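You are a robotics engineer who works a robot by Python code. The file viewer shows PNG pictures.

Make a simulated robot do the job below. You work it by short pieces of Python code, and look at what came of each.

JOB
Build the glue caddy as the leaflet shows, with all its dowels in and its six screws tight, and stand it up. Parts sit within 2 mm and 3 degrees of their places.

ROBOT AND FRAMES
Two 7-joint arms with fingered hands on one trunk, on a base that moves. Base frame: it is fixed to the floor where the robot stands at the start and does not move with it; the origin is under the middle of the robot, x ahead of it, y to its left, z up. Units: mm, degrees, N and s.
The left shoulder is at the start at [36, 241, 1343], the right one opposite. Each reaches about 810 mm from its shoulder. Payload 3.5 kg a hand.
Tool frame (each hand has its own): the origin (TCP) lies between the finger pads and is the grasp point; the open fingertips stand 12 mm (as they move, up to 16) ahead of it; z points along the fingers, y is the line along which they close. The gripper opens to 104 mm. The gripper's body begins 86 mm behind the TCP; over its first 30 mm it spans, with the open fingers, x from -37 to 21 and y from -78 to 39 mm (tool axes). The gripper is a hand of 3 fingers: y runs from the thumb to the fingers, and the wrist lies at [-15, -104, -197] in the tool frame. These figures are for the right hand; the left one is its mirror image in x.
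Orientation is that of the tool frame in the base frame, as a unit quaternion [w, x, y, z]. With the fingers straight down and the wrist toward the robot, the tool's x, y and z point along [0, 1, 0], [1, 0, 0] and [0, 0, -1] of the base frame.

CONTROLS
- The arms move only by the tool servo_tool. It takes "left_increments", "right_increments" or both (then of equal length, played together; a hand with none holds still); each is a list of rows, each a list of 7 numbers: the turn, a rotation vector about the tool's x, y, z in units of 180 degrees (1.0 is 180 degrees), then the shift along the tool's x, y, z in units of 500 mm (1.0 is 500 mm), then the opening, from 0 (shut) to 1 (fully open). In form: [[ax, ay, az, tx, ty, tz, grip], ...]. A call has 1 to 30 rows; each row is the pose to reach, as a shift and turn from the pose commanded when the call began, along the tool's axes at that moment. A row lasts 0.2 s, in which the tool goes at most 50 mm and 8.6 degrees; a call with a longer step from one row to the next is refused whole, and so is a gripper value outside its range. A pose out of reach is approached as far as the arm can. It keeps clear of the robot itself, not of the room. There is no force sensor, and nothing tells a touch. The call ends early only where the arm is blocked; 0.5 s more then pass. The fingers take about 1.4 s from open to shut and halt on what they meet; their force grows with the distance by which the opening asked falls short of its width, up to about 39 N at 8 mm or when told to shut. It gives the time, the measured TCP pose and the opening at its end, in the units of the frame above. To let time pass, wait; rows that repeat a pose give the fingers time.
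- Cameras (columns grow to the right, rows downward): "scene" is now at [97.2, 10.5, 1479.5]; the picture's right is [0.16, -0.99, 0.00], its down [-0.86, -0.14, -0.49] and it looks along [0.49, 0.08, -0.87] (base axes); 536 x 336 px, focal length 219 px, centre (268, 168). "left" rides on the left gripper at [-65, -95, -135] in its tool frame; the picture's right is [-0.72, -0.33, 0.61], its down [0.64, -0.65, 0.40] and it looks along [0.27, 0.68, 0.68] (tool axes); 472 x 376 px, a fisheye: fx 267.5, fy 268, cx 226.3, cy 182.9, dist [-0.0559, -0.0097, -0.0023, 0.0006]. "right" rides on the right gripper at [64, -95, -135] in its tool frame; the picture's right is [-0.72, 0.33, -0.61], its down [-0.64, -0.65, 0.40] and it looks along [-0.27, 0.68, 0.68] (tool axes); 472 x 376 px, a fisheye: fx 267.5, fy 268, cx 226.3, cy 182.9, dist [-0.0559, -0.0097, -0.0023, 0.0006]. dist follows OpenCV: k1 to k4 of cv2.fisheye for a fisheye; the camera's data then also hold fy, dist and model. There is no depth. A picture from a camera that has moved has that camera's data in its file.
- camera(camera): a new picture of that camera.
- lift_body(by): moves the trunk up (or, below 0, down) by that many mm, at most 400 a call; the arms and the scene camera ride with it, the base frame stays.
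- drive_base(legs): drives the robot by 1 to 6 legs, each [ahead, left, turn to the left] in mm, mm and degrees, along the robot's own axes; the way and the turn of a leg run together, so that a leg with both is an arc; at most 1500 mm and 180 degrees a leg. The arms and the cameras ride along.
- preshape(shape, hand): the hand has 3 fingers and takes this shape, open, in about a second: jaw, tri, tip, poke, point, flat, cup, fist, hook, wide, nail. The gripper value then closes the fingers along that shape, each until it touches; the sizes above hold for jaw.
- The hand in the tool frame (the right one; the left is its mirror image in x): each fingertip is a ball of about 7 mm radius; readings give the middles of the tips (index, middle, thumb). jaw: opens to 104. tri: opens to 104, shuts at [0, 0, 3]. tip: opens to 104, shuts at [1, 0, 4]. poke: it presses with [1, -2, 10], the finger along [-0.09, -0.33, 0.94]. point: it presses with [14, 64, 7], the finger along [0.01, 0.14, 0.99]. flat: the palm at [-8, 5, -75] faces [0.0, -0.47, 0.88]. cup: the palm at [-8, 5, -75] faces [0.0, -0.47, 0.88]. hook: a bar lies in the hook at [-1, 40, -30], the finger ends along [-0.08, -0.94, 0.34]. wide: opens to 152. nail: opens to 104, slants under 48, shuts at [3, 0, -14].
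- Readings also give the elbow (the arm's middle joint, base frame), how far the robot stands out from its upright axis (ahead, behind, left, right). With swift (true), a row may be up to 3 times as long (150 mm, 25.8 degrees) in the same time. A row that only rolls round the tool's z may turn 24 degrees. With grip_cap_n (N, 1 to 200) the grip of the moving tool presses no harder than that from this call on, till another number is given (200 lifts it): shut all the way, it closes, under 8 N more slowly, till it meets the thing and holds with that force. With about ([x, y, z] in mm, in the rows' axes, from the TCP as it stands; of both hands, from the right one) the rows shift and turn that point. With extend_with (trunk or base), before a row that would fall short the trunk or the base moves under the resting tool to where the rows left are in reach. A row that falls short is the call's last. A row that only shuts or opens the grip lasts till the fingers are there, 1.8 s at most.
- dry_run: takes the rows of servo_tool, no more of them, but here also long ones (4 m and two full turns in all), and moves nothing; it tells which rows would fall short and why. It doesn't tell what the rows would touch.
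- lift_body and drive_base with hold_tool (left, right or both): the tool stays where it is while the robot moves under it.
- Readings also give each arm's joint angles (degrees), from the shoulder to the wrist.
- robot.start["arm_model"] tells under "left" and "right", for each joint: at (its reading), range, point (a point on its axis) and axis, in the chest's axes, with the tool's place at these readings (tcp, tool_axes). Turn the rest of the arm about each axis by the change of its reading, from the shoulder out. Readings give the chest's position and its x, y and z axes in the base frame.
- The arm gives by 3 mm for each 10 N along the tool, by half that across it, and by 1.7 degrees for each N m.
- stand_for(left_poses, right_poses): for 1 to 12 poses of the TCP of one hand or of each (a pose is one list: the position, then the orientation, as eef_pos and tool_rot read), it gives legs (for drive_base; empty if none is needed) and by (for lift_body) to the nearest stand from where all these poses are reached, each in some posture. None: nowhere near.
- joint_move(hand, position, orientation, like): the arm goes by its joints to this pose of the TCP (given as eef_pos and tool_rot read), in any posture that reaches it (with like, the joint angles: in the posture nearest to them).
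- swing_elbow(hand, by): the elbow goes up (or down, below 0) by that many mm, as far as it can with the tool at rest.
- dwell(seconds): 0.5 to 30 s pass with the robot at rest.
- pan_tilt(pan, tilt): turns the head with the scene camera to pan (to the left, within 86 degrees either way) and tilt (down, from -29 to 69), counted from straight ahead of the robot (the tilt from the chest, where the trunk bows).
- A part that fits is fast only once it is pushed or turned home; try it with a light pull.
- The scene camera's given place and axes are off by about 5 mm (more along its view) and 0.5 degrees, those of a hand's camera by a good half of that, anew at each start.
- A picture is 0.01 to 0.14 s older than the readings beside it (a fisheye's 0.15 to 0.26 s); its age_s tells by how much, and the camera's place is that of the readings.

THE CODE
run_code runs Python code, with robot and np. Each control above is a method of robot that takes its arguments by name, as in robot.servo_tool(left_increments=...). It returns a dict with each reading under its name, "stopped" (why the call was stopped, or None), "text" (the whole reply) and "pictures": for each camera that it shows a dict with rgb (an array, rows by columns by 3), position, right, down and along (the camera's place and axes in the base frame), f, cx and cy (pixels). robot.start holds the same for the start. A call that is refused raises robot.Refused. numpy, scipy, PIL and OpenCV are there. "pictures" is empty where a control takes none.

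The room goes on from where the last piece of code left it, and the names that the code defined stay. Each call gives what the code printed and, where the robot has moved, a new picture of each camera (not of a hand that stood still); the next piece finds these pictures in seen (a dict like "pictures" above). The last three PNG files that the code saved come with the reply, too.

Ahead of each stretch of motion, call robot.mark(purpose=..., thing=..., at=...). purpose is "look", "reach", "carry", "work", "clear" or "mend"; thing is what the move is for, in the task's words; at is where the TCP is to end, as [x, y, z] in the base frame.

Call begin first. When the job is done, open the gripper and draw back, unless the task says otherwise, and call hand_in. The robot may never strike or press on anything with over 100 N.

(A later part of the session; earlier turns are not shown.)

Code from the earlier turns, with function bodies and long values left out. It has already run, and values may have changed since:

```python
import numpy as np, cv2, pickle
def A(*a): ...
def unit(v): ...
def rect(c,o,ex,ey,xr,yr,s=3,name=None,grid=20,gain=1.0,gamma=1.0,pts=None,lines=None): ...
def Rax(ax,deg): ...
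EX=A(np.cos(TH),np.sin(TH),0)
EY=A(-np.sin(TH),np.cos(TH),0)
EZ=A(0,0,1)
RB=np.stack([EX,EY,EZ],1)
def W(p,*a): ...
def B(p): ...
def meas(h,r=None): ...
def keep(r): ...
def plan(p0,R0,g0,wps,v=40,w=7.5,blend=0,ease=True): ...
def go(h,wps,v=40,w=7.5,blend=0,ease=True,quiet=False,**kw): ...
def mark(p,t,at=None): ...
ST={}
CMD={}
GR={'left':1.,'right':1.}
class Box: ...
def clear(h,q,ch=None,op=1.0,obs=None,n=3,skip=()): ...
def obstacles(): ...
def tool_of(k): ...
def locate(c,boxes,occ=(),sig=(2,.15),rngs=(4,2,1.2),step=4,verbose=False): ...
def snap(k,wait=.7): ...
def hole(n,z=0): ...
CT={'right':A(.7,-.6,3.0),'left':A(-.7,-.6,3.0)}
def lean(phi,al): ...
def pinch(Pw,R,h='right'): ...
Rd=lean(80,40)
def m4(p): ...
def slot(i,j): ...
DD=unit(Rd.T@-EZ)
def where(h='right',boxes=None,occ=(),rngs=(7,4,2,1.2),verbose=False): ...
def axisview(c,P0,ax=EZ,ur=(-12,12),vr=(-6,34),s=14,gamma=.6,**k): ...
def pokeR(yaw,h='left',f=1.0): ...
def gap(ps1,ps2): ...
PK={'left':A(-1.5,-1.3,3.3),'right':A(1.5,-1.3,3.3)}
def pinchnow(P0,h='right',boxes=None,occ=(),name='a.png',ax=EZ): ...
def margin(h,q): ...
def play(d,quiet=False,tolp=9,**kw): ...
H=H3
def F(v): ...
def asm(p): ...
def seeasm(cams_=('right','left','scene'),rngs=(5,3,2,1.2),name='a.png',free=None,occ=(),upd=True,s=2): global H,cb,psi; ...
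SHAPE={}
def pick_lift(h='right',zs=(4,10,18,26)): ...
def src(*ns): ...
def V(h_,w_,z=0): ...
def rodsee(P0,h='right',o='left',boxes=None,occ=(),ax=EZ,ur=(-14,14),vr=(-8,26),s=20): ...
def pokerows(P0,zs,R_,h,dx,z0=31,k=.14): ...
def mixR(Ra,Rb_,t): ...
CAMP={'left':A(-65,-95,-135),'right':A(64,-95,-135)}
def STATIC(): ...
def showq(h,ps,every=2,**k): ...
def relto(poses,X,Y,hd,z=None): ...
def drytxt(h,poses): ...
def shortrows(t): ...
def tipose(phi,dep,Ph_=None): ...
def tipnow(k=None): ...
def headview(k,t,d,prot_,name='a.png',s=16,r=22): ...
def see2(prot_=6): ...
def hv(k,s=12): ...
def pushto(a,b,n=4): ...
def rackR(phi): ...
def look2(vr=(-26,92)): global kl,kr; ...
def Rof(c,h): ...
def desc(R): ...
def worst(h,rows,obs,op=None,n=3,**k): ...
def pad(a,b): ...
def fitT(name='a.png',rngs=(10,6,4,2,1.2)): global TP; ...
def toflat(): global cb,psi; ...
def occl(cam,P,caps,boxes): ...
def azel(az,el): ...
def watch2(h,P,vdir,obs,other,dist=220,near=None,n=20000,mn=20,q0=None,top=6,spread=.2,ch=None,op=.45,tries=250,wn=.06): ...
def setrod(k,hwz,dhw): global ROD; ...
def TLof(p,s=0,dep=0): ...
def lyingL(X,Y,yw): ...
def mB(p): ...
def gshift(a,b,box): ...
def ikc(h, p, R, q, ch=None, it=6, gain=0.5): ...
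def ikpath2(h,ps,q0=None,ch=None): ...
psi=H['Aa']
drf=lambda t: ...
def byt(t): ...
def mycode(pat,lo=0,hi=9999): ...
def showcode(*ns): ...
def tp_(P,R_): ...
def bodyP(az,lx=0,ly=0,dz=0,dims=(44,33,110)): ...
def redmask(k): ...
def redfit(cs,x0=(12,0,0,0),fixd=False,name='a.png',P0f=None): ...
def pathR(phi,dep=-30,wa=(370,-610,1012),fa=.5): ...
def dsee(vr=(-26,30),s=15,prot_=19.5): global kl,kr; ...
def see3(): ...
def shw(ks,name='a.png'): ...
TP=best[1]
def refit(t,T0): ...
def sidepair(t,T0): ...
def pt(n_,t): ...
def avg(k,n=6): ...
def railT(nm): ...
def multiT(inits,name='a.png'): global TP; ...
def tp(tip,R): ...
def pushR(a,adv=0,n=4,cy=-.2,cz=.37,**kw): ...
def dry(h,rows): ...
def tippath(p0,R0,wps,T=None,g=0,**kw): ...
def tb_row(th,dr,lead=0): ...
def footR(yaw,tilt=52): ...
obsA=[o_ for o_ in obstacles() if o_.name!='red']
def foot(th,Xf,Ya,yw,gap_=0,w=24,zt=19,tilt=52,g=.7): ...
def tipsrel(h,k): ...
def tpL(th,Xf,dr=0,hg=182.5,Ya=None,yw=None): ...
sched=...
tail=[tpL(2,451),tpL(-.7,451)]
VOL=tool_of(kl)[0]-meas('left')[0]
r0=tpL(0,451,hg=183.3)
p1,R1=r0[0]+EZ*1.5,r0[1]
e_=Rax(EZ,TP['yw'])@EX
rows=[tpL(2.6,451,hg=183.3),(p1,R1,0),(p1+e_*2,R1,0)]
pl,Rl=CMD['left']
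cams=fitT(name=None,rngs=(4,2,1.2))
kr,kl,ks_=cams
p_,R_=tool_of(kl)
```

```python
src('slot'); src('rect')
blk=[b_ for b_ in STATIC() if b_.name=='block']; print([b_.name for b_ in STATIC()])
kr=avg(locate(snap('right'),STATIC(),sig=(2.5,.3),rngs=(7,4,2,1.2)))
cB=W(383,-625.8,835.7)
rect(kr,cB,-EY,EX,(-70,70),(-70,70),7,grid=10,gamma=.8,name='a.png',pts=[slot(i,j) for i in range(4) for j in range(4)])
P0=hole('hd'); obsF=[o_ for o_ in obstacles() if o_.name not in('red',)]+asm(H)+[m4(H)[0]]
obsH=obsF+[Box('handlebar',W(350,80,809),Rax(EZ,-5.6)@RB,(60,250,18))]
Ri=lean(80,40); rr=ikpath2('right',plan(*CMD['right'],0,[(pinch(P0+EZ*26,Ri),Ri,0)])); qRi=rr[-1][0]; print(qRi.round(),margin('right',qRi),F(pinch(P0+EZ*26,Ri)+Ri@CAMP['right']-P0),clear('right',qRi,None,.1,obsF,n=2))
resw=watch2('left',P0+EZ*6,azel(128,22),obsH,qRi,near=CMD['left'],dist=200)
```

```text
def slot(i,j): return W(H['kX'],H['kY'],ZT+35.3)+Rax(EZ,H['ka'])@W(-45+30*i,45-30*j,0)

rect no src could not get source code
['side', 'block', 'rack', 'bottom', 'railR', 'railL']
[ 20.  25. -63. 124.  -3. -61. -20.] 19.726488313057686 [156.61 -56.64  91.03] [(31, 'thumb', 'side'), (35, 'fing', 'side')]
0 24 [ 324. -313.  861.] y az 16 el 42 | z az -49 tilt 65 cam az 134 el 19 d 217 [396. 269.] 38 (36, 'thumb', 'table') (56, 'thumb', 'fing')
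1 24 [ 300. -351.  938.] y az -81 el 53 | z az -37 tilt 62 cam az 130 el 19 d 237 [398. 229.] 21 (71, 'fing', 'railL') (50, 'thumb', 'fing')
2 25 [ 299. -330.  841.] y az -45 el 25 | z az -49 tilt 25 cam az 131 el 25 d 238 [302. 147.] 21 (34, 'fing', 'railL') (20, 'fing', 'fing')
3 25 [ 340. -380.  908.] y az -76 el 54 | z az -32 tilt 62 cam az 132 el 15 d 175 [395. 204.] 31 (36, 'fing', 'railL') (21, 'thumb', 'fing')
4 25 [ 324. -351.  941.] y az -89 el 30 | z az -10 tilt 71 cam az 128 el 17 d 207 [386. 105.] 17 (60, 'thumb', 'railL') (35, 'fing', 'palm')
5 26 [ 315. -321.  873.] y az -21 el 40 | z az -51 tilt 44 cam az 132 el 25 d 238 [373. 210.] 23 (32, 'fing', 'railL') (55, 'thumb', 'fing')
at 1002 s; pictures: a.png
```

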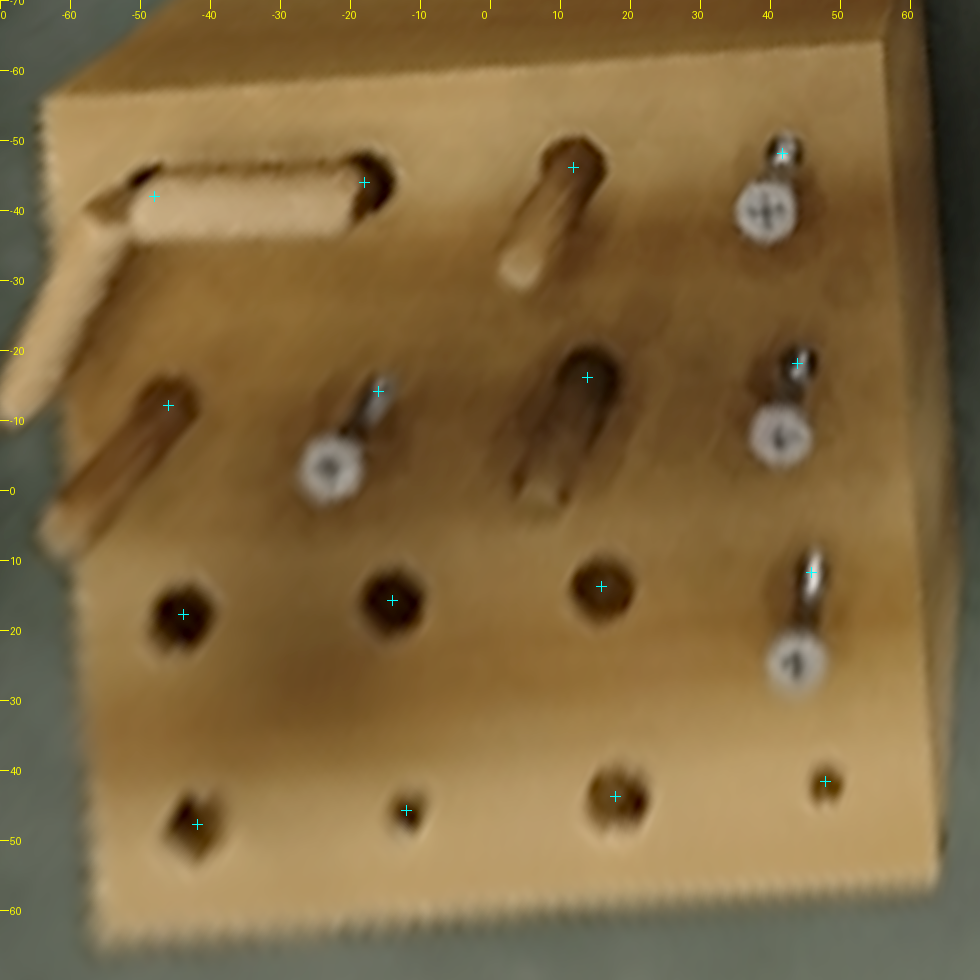

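```python
pw,Rw,_=resw[0]; pL,RL=CMD['left']; pm,Rm=meas('left'); pm=pm-EZ*2
wL=[(pm-RL[:,2]*62,RL,.42),(pm-RL[:,2]*85+EZ*70,mixR(RL,Rw,.5),.42),(pw,Rw,.42)]
rowsL=[(pm,RL,g_) for g_ in (.25,.42)]+plan(pm,RL,.42,wL,blend=20,v=32,w=7)
w_=worst('left',rowsL[5:],obsH); print(w_,dry('left',rowsL),len(rowsL)); assert w_[2][0][0]>5
mark('reach','dowel',pinch(slot(1,2)+EZ*8,Rd))
keep(robot.preshape(shape='tip',hand='right')); GR['right']=1.; SHAPE['right']='tip'
k,p,R=where('right',blk); VOR=p-meas('right')[0]
pa=pinch(slot(1,2)+EZ*21+Rd[:,1]*-2,Rd)-VOR
pr=CMD['right'][0]
rowsR=[(pr-EZ*z_,Rd,g_) for z_,g_ in ((1,.8),(3,.6),(6,.4),(10,.25),(15,.17))]+plan(pr-EZ*15,Rd,.16,[(pa,Rd,.15)],v=9)
rowsL,rowsR=pad(rowsL,rowsR)
play({'left':rowsL,'right':rowsR},grip_cap_n=200)
cams=seeasm(name='b.png',free=dict(AX=3,AY=3,Aa=2))
k,p,R,e=pinchnow(slot(1,2)+Rd[:,1]*-2,boxes=blk)
```

```text
(np.float64(0.2), 38, [(37, 'thumb', 'table'), (41, 'thumb', 'side'), (51, 'palm', 'table')]) ok 14
left bench [ 323.84 -313.59  861.8 ] off [-0.49 -0.52  0.91] ang [ 0.32 -0.04  0.01] open 43.8 q [-16.2, 23.8, -22.7, 106.7, 24.2, 17.2, 25.4] elbow [-99. -71. 959.]
right bench [ 366.5  -644.28  857.4 ] off [ 1.46 -2.52 -1.5 ] ang [-0.3   0.12  0.17] open 15.9 q [9.8, 53.3, -30.7, 121.3, 42.5, -38.4, -50.1] elbow [  14. -898. 1035.]
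t 1007.2 robot bench [ -77.91 -422.85] head 17.1 chest z 1230.6 stopped None
AX=356.36(0.23) AY=-428.46(0.20) Aa=4.46(0.07)
resid [(1125, 518, 0.14), (1126, 466, 0.3), (1127, 329, 0.16)]
pinch [ 1.15 -1.06 19.31] vis-cmd [ 1.51 -0.13 -1.24] tips [[0.8, 15.4, 4.3], [-0.3, -15.0, 3.2]] open 15.9
at 1007 s; pictures: scene, right, left, b.png, a.png
```

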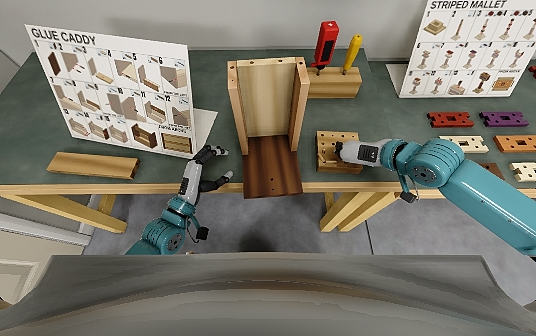

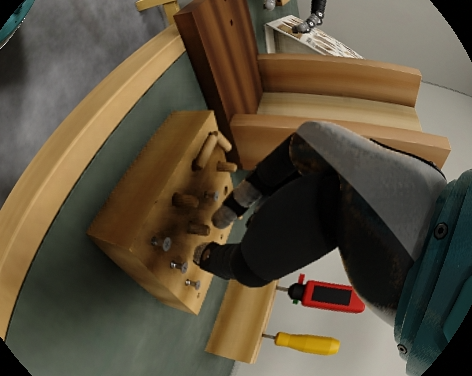

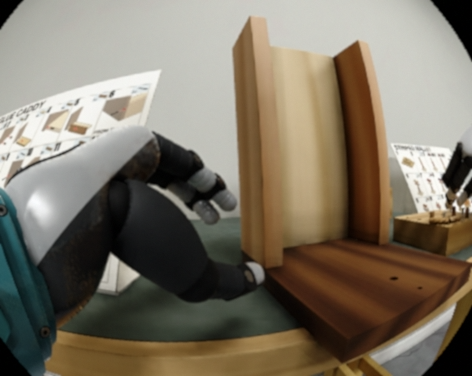

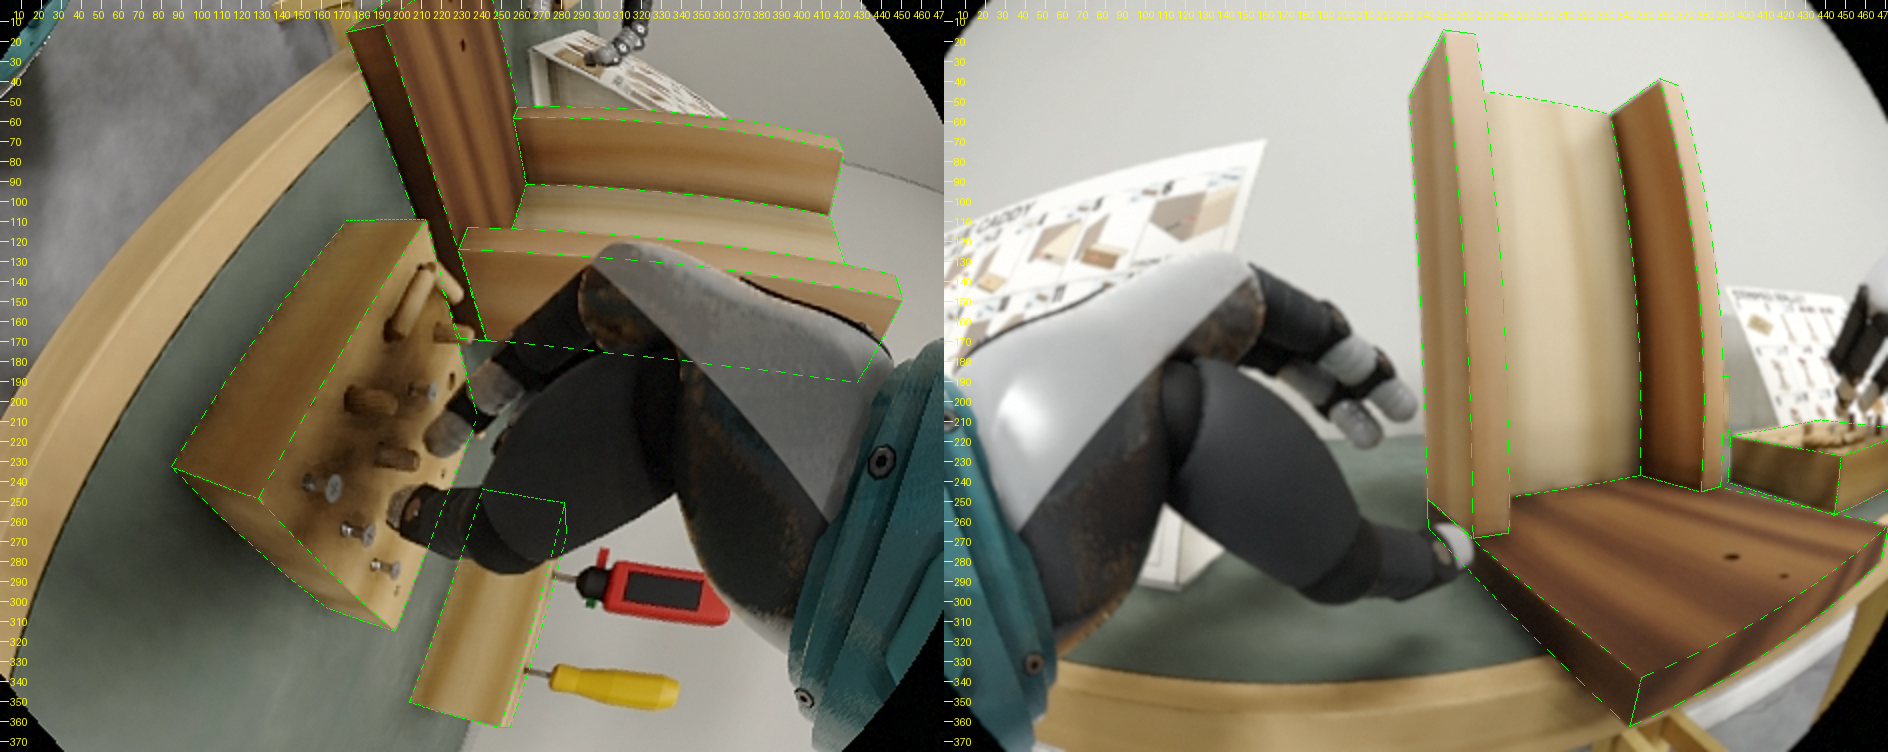

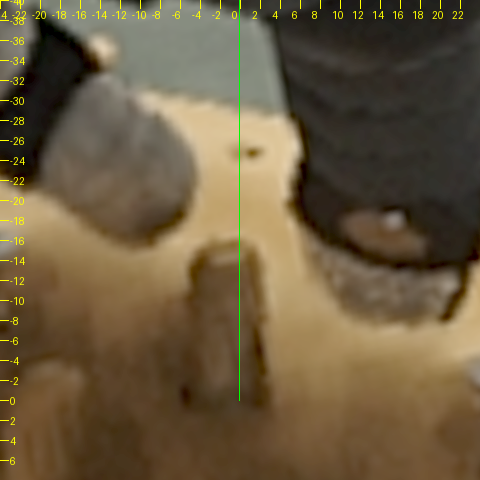

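```python
P00=slot(1,2)+Rd[:,1]*-1.7
p1=CMD['right'][0]-(p+R@CT['right']-P00)+EZ*7.3
go('right',[(p1,Rd,.15)],v=4.5,quiet=True)
k,p,R,e=pinchnow(P00,boxes=blk)
```

```text
pinch [ 0.67 -0.42  9.16] vis-cmd [ 2.17 -0.55  0.62] tips [[0.8, 15.4, 4.3], [-0.3, -15.0, 3.2]] open 15.9
at 1009 s; pictures: scene, right, a.png
```

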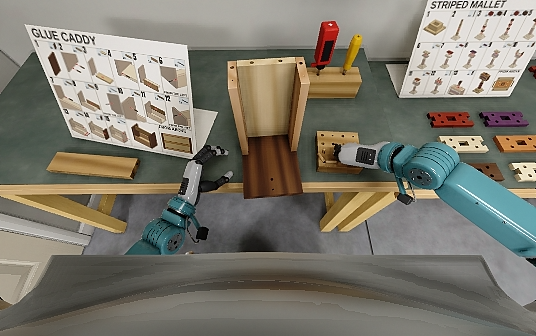

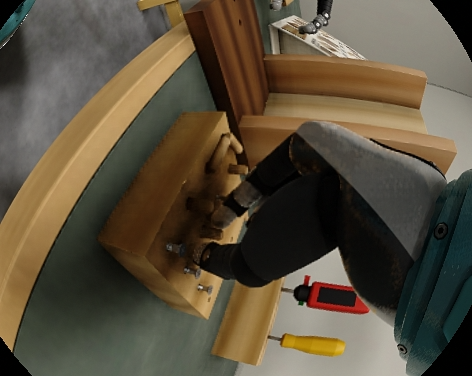

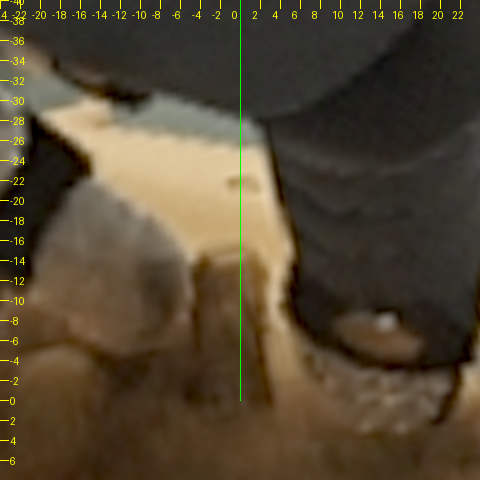

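```python
mark('carry','dowel',CMD['right'][0]+EZ*26)
k,p,R=pick_lift()
ROD=(CT['right']+DD*25,-DD)
t=p+R@ROD[0]; im,u=axisview(k,t,EZ,ur=(-16,16),vr=(-14,36),s=16,lines=[A([t,t+EZ*30])],gamma=.5); im.save('b.png'); print(B(t)-B(slot(1,2)),u)
```

```text
3.7 [[1.1, 8.3, 5.0], [-8.9, -4.0, -47.3], [0.2, -10.6, 2.6]]
2.8 [[1.1, 8.7, 3.7], [-8.8, -2.3, -53.5], [0.2, -10.6, 2.6]]
[-0.69 -0.29  7.46] [ 0.66 -0.75  0.  ]
at 1011 s; pictures: scene, right, a.png, b.png
```

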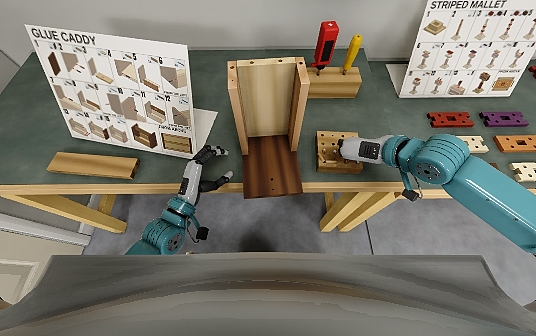

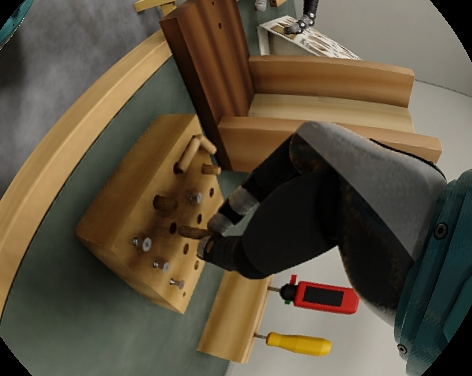

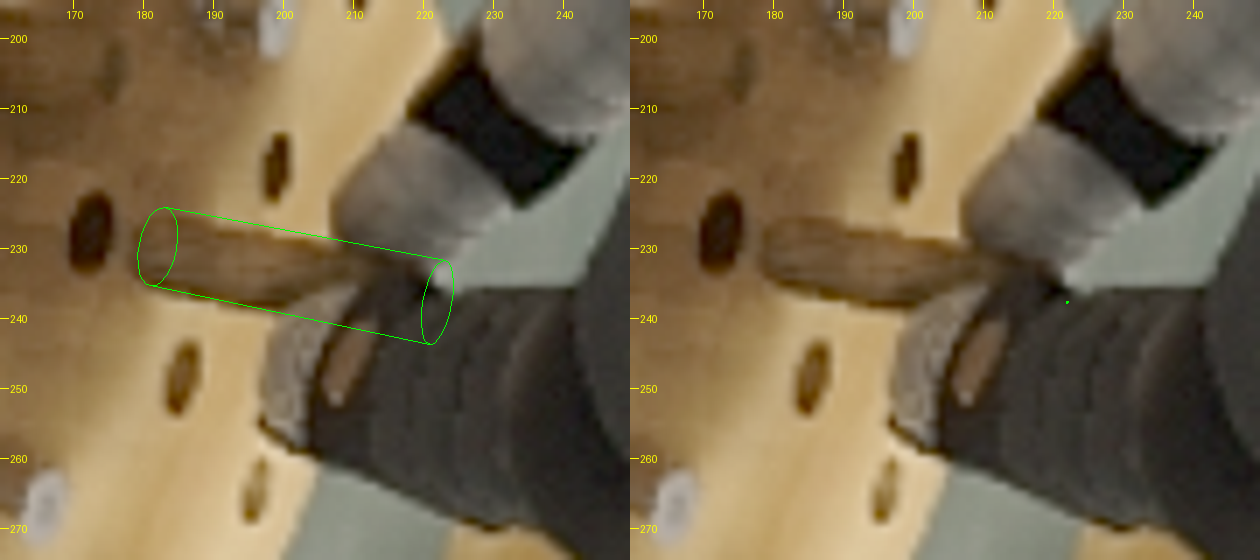

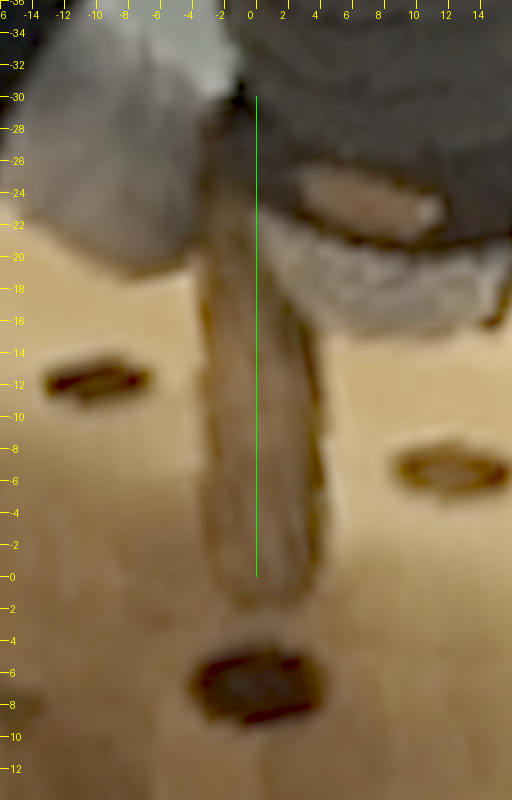

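```python
P0=hole('hd'); VOR=p-meas('right')[0]
obsF=[o_ for o_ in obstacles() if o_.name not in('red',)]+asm(H)+[m4(H)[0]]
pe=P0+EZ*11-Rd@ROD[0]-VOR
wR=[(CMD['right'][0]+EZ*18+W(-8,6,0)-W(0,0,0),Rd,0),(W(325,-560,887),Rd,0),(W(304,-470,866),Rd,0),(pe,Rd,0)]
ps=plan(*CMD['right'],0,wR,blend=20,v=24,w=5); w_=worst('right',ps,obsF,op=.1); print(len(ps),w_,dry('right',ps),gap([CMD['left']+(.4,)],ps)); assert w_[2][0][0]>8
mark('carry','dowel',pe)
play({'right':ps})
k,cl,tip,d=rodsee(P0,vr=(-8,44),s=15)
```

```text
12 (np.float64(0.1), 10, [(33, 'thumb', 'block'), (37, 'fing', 'block'), (44, 'thumb', 'side')]) ok (66, 11, 'thumb', 'fing')
right bench [ 294.63 -433.23  858.  ] off [-1.01  0.05 -1.35] ang [-0.32  0.12 -0.08] open 2.8 q [8.0, 17.0, -49.3, 126.3, -0.6, -63.6, -38.2] elbow [   5. -732.  932.]
t 1013.7 robot bench [ -77.91 -422.85] head 17.1 chest z 1230.4 stopped None
pred tip [-0.53 -2.42 13.44] dir [-0.    0.01  1.  ] vis-cmd [-0.33 -1.13  0.13] open 2.8 [[1.1, 8.7, 3.7], [1.1, -10.4, 2.6]]
right u [-0.35 -0.94  0.  ] cam [154.36 -57.71 103.98]
left u [ 0.76 -0.65  0.  ] cam [132.84 156.64  79.41]
at 1014 s; pictures: scene, right, b.png
```

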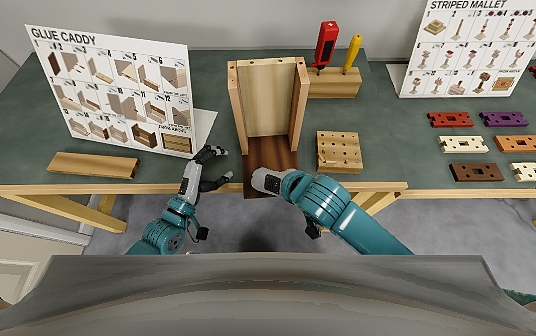

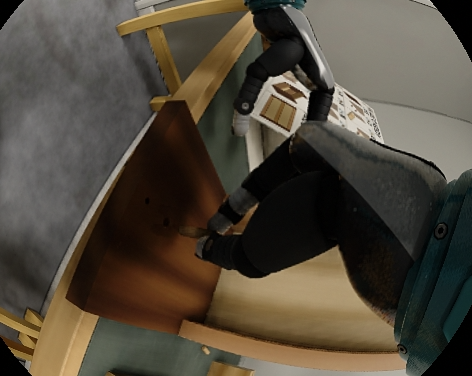

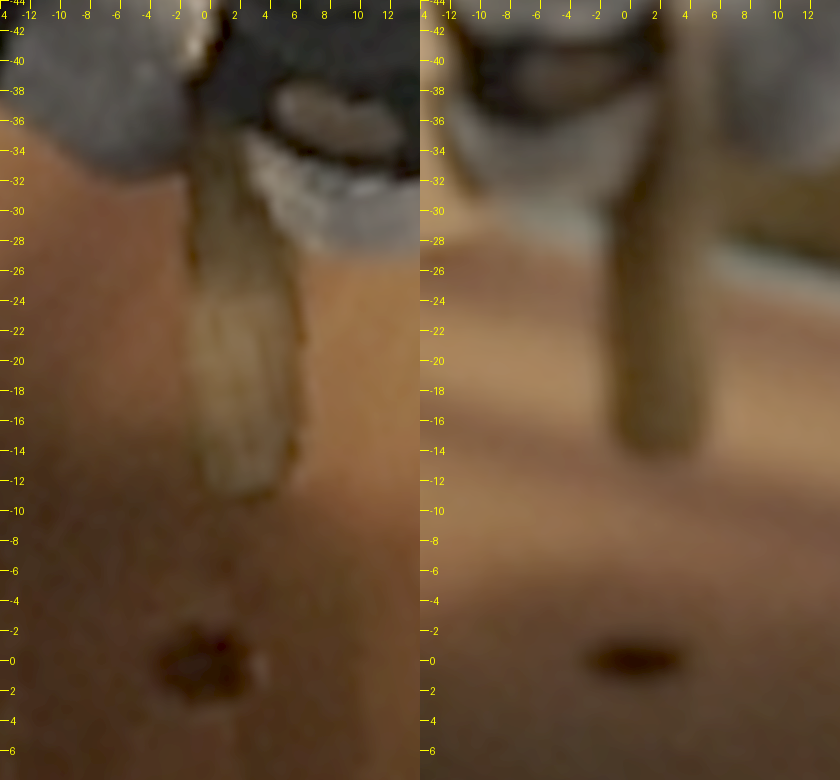

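```python
def solve2(cams,P,us,ax=EZ):
    M=[unit(np.cross(P-c_['position'],ax)) for c_ in cams]+[ax]; return np.linalg.solve(A(M),A(list(us)+[0]))
e_=solve2((k,cl),P0,(2.8,1.7)); print(F(e_))
p0,R0=CMD['right']; m0=meas('right')[0]
go('right',[(p0-e_-EZ*11.2,R0,0)],v=4,quiet=True); print(F(meas('right')[0]-m0))
k,cl,tip,d=rodsee(P0,vr=(-8,30),s=20)
```

```text
[-0.23 -2.9   0.  ]
[-0.91  2.   -9.7 ]
pred tip [-0.2   2.49  2.76] dir [-0.    0.01  1.  ] vis-cmd [-0.25  0.79  0.66] open 3.5 [[1.1, 8.7, 3.7], [1.1, -10.4, 2.6]]
right u [-0.32 -0.95  0.  ] cam [154.73 -52.86  93.2 ]
left u [ 0.76 -0.65  0.  ] cam [132.78 156.74  79.44]
at 1015 s; pictures: scene, right, b.png
```

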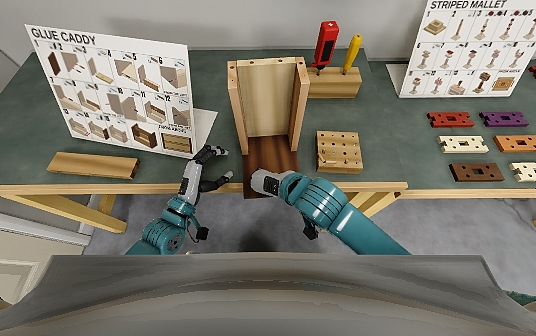

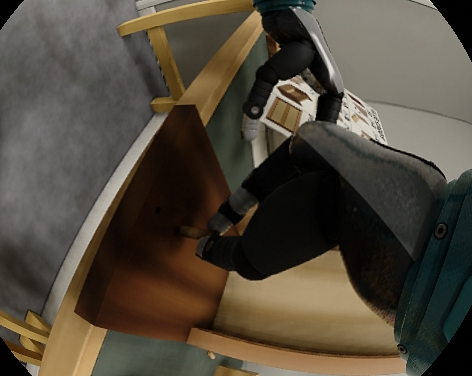

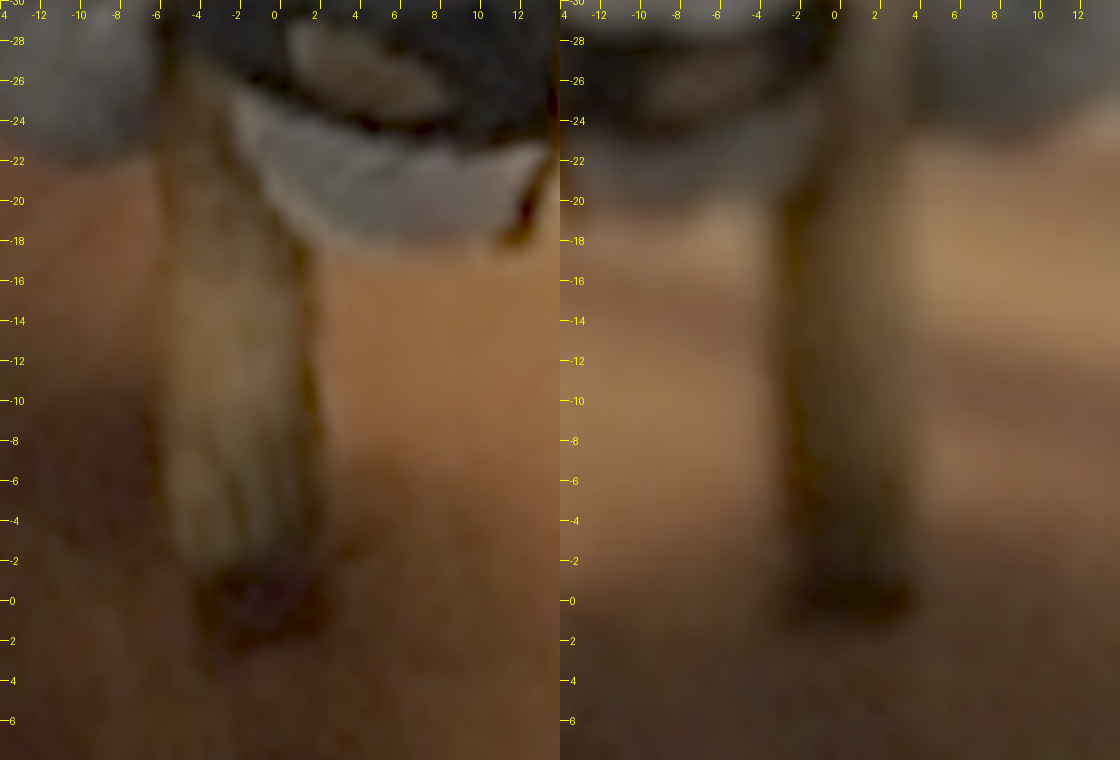

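```python
e_=solve2((k,cl),P0,(-1.0,.1)); print(F(e_))
p0,R0=CMD['right']; m0=meas('right')[0]
play({'right':[(p0-e_-EZ*1.5,R0,0),(p0-e_-EZ*2.8,R0,0)]},quiet=True); print(F(meas('right')[0]-m0))
k,cl,tip,d=rodsee(P0,vr=(-8,30),s=20)
```

```text
[0.8  0.78 0.  ]
[-0.85 -0.56 -3.9 ]
pred tip [-1.85  1.28 -0.47] dir [-0.01  0.01  1.  ] vis-cmd [-1.12  0.32  0.23] open 3.5 [[1.1, 8.7, 3.7], [1.1, -10.4, 2.6]]
right u [-0.34 -0.94  0.  ] cam [152.83 -54.66  90.03]
left u [ 0.76 -0.65  0.  ] cam [132.92 156.67  79.64]
at 1016 s; pictures: scene, b.png
```

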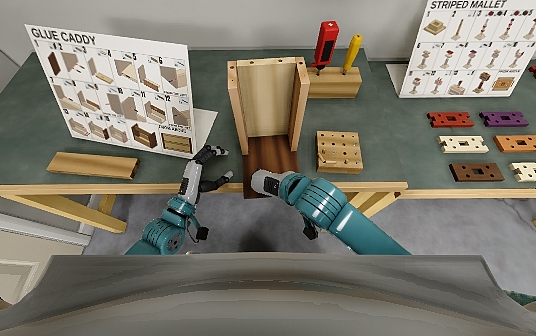

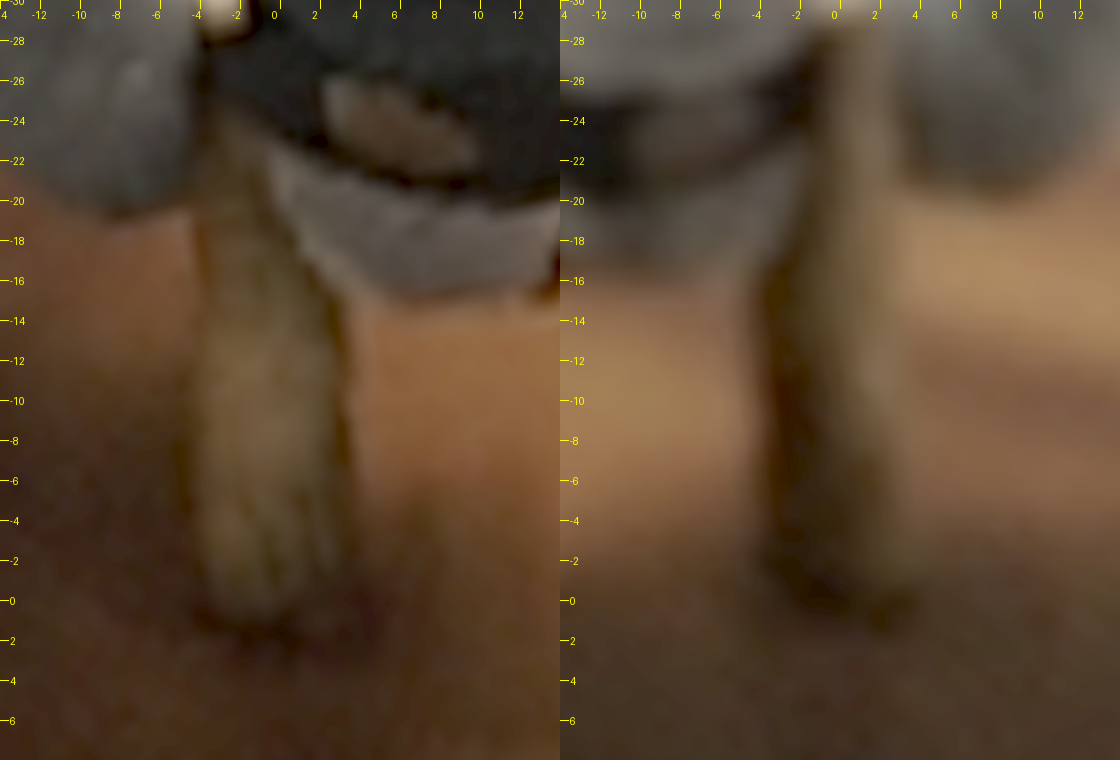

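```python
p0,R0=CMD['right']; m0=meas('right')[0]
mark('work','dowel',p0-EZ*8)
play({'right':[(p0+V(.4,-.1,-2),R0,0),(p0+V(.5,-.1,-4.2),R0,0)]},quiet=True); print(F(meas('right')[0]-m0))
k,cl,tip,d=rodsee(P0,vr=(-8,30),s=20)
```

```text
[ 2.06 -0.57 -3.1 ]
pred tip [-0.62  1.24 -3.96] dir [-0.    0.01  1.  ] vis-cmd [-0.33  0.39  0.94] open 4.4 [[1.1, 8.7, 3.7], [-0.2, -11.3, 3.1]]
right u [-0.33 -0.94  0.  ] cam [154.33 -54.52  86.22]
left u [ 0.76 -0.65  0.  ] cam [133.3  156.26  79.69]
at 1017 s; pictures: scene, right, b.png
```

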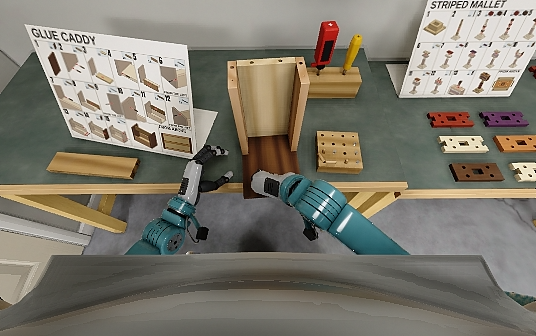

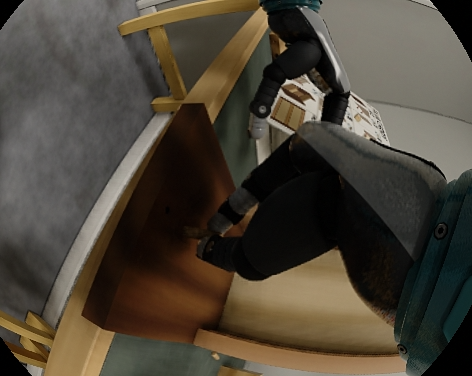

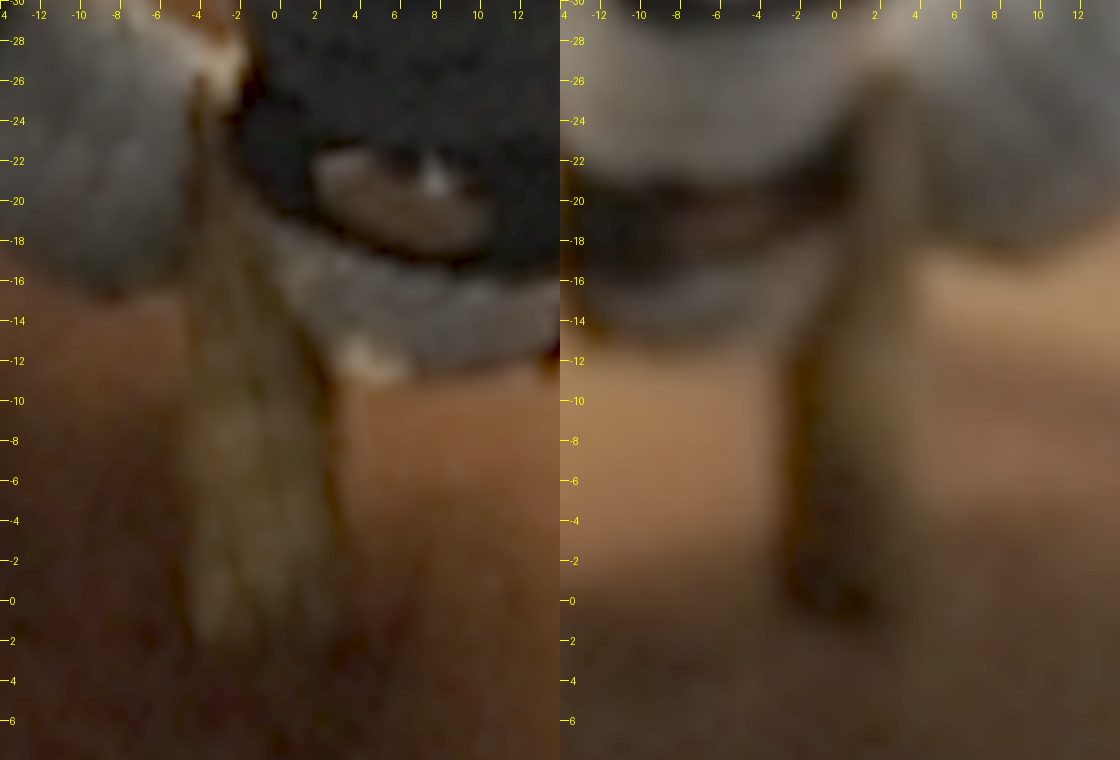

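```python
p0,R0=CMD['right']; m0=meas('right')[0]
play({'right':[(p0+V(-.4,-.2,-2),R0,0),(p0+V(-.8,-.4,-4),R0,0)]},quiet=True); print(F(meas('right')[0]-m0))
k,cl,tip,d=rodsee(P0,vr=(-8,34),s=18)
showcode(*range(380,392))
```

```text
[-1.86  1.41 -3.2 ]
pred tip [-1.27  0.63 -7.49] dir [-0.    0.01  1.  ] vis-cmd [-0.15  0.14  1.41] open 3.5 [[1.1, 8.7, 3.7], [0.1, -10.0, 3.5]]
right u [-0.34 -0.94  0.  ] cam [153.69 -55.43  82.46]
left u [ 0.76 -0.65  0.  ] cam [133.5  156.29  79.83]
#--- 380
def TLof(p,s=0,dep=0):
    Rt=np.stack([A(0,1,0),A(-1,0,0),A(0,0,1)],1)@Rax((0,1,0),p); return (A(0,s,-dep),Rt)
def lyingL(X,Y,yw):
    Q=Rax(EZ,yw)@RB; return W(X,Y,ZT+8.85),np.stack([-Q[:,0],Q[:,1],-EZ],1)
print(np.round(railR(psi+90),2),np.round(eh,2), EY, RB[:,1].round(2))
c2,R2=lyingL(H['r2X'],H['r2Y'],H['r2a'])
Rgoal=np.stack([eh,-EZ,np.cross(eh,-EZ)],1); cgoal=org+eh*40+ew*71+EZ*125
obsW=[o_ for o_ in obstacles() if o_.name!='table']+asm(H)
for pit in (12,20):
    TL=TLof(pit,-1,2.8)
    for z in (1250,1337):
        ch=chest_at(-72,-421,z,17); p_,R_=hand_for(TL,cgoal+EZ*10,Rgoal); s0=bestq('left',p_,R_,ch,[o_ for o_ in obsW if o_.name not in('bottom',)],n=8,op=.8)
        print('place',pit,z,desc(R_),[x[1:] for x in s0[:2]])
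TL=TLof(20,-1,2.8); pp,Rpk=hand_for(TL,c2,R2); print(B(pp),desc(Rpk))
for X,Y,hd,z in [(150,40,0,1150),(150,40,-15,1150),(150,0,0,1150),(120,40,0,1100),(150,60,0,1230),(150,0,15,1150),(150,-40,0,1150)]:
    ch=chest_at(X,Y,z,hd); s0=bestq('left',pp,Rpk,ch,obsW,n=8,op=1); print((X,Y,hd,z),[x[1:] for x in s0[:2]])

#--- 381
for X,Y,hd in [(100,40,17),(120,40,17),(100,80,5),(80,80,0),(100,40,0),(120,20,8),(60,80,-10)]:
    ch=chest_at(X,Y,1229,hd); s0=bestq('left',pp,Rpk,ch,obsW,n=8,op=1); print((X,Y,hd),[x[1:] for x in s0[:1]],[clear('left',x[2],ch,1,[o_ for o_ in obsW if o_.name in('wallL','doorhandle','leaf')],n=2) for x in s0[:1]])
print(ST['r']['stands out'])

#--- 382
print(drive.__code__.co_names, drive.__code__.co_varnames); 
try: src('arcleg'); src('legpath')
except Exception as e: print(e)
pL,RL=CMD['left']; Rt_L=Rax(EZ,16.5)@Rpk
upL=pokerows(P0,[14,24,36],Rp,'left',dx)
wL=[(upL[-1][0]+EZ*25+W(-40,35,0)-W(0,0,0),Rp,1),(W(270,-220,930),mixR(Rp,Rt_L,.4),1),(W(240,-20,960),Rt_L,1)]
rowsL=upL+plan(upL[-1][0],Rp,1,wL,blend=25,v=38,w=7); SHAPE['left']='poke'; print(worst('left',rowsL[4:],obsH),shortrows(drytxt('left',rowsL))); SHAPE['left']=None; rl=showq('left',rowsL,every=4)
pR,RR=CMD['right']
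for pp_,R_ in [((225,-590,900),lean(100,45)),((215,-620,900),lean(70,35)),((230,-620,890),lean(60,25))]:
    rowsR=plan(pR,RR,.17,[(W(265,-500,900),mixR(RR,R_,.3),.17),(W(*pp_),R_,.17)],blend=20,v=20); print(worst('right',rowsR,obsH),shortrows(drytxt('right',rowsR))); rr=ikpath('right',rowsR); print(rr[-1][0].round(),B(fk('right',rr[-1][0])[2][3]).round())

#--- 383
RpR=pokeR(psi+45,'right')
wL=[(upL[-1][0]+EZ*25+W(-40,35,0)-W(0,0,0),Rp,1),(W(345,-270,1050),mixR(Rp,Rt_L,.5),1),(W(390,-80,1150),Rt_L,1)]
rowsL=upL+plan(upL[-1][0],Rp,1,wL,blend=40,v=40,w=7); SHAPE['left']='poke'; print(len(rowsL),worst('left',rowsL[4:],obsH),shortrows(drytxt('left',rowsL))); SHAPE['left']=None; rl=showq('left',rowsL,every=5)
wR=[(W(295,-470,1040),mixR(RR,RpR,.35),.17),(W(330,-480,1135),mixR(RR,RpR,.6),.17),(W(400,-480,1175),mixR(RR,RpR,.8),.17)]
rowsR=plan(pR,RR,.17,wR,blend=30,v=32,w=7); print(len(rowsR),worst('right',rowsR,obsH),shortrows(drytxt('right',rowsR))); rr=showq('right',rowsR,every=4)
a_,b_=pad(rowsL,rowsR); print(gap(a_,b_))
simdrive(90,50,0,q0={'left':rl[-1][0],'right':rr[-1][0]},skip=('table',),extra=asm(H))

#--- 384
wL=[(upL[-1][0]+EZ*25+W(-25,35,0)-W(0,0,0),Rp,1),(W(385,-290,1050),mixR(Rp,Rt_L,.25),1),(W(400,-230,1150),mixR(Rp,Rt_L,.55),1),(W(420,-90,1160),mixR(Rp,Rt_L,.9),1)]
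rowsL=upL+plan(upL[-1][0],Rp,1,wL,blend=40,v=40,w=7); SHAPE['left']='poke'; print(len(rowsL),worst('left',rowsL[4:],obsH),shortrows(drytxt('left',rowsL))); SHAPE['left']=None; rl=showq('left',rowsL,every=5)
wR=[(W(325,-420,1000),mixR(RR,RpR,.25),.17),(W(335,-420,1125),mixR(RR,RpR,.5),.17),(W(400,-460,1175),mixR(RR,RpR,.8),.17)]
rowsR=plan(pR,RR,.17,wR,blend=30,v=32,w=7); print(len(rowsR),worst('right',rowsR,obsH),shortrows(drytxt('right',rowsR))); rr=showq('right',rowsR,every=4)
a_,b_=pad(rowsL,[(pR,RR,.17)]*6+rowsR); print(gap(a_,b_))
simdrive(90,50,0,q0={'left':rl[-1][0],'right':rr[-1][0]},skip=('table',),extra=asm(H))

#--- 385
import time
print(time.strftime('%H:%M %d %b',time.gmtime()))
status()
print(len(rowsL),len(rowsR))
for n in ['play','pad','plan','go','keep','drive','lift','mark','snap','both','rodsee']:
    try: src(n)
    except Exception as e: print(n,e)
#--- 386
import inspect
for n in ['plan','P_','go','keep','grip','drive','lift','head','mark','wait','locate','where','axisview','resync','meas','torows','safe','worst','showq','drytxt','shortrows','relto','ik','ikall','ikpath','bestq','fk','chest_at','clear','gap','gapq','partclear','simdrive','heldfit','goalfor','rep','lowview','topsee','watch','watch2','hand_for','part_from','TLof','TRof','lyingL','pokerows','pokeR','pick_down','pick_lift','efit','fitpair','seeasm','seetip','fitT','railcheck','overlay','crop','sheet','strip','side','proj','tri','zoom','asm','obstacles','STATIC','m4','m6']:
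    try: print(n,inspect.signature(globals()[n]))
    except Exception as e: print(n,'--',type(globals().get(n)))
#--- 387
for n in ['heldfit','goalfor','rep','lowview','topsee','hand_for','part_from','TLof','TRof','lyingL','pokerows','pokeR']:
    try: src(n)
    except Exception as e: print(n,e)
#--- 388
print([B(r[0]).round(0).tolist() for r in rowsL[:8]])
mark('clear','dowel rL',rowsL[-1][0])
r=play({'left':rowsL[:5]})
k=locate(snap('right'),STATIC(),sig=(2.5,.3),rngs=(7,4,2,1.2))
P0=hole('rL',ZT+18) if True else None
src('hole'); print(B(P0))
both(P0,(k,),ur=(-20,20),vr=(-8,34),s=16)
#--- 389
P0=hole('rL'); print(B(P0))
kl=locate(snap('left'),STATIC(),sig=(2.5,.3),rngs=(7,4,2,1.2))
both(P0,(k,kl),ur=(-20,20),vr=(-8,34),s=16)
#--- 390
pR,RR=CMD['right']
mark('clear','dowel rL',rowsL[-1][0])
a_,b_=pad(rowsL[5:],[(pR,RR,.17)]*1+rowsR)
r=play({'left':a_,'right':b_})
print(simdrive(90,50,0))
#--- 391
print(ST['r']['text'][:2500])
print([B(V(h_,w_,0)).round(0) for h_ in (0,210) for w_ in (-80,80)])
at 1017 s; pictures: scene, right, b.png
```

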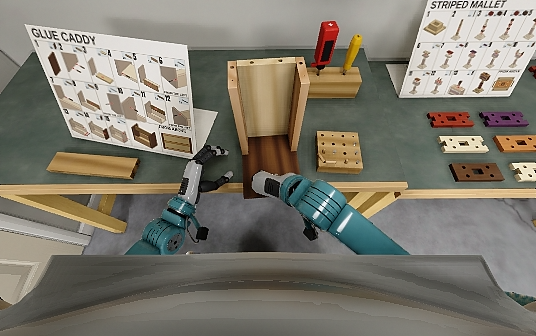

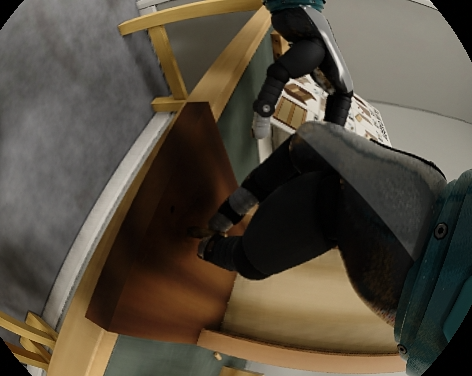

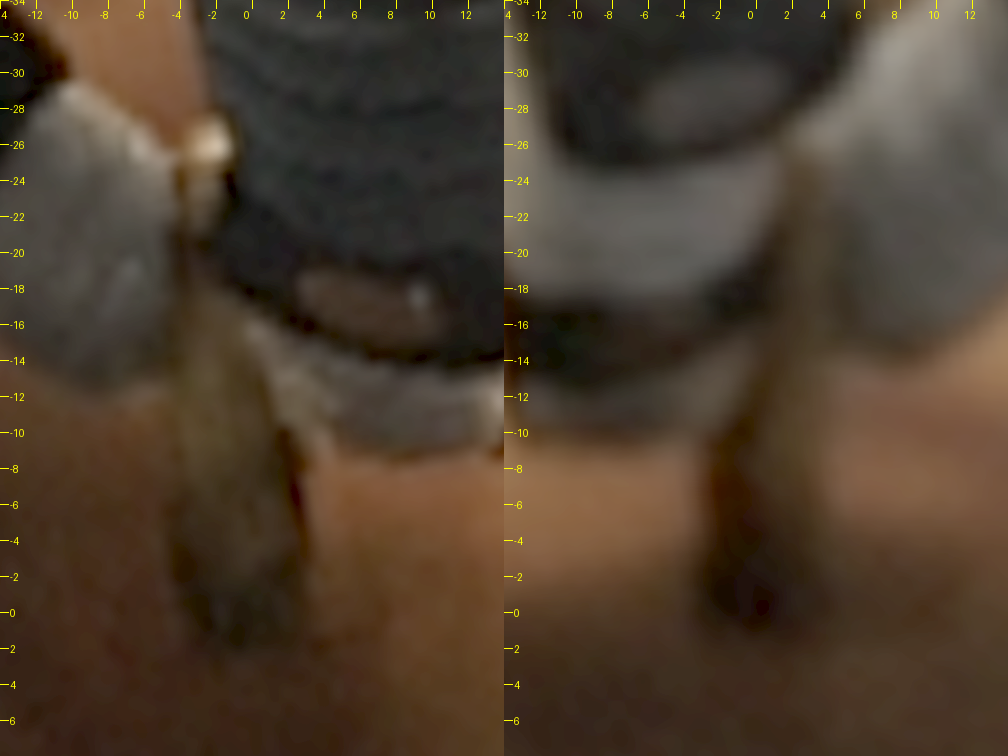

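```python
p0,R0=CMD['right']; pm=p0+EZ*2
mark('clear','dowel',pm+EZ*40)
play({'right':[(pm,R0,.1),(pm,R0,.17),(pm,R0,.17)]},quiet=True)
k,cl,tip,d=rodsee(P0,vr=(-8,34),s=14)
SHAPE['right']='poke'
for yw in (psi+20,psi+45,psi+70,psi+90):
    Rp_=pokeR(yw,'right'); ps=plan(pm,R0,1,[(pm+EZ*35,R0,1),(P0+EZ*42-Rp_@PK['right'],Rp_,1)],v=15,w=7)+pokerows(P0,[25,5],Rp_,'right',0*EZ)
    print(round(yw),len(ps),desc(Rp_),worst('right',ps[3:],obsF,n=2),dry('right',ps),ikpath2('right',ps)[-1][0].round(),gap([CMD['left']+(.42,)],ps[-1:]),F(ps[-1][0]+Rp_@CAMP['right']-P0))
SHAPE['right']='tip'
```

```text
pred tip [-1.89  0.54 -8.43] dir [-0.    0.01  1.  ] vis-cmd [-0.86  0.12 -1.52] open 16.9 [[-0.1, 15.9, 3.7], [-0.3, -16.3, 3.6]]
right u [-0.34 -0.94  0.  ] cam [152.85 -55.12  82.16]
left u [ 0.76 -0.65  0.  ] cam [133.25 156.19  79.64]
24 16 y az 24 el 19 | z az 40 tilt 20 (np.float64(0.0), 16, [(13, 'thumb', 'side'), (29, 'fing', 'side')]) ok [ 11.  26. -56. 121. -15. -55.  47.] (97, 0, 'thumb', 'fing') [149.34  -0.33 109.67]
49 14 y az 49 el 19 | z az 65 tilt 20 (np.float64(0.0), 16, [(13, 'thumb', 'side'), (29, 'fing', 'side')]) ok [ 21.  35. -56. 117.  23. -38.  16.] (92, 0, 'thumb', 'fing') [135.21 -63.41 109.67]
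74 14 y az 74 el 19 | z az 90 tilt 20 (np.float64(0.1), 16, [(13, 'thumb', 'side'), (29, 'fing', 'side')]) ok [ 31.  35. -56. 105.  72. -42. -35.] (86, 0, 'thumb', 'fing') [  95.74 -114.62  109.67]
94 14 y az 94 el 19 | z az 110 tilt 20 (np.float64(0.1), 17, [(13, 'thumb', 'side'), (23, 'palm', 'railR')]) ok [ 38.  29. -55.  91.  92. -59. -61.] (83, 0, 'thumb', 'fing') [  50.77 -140.45  109.67]
at 1019 s; pictures: scene, right, b.png
```

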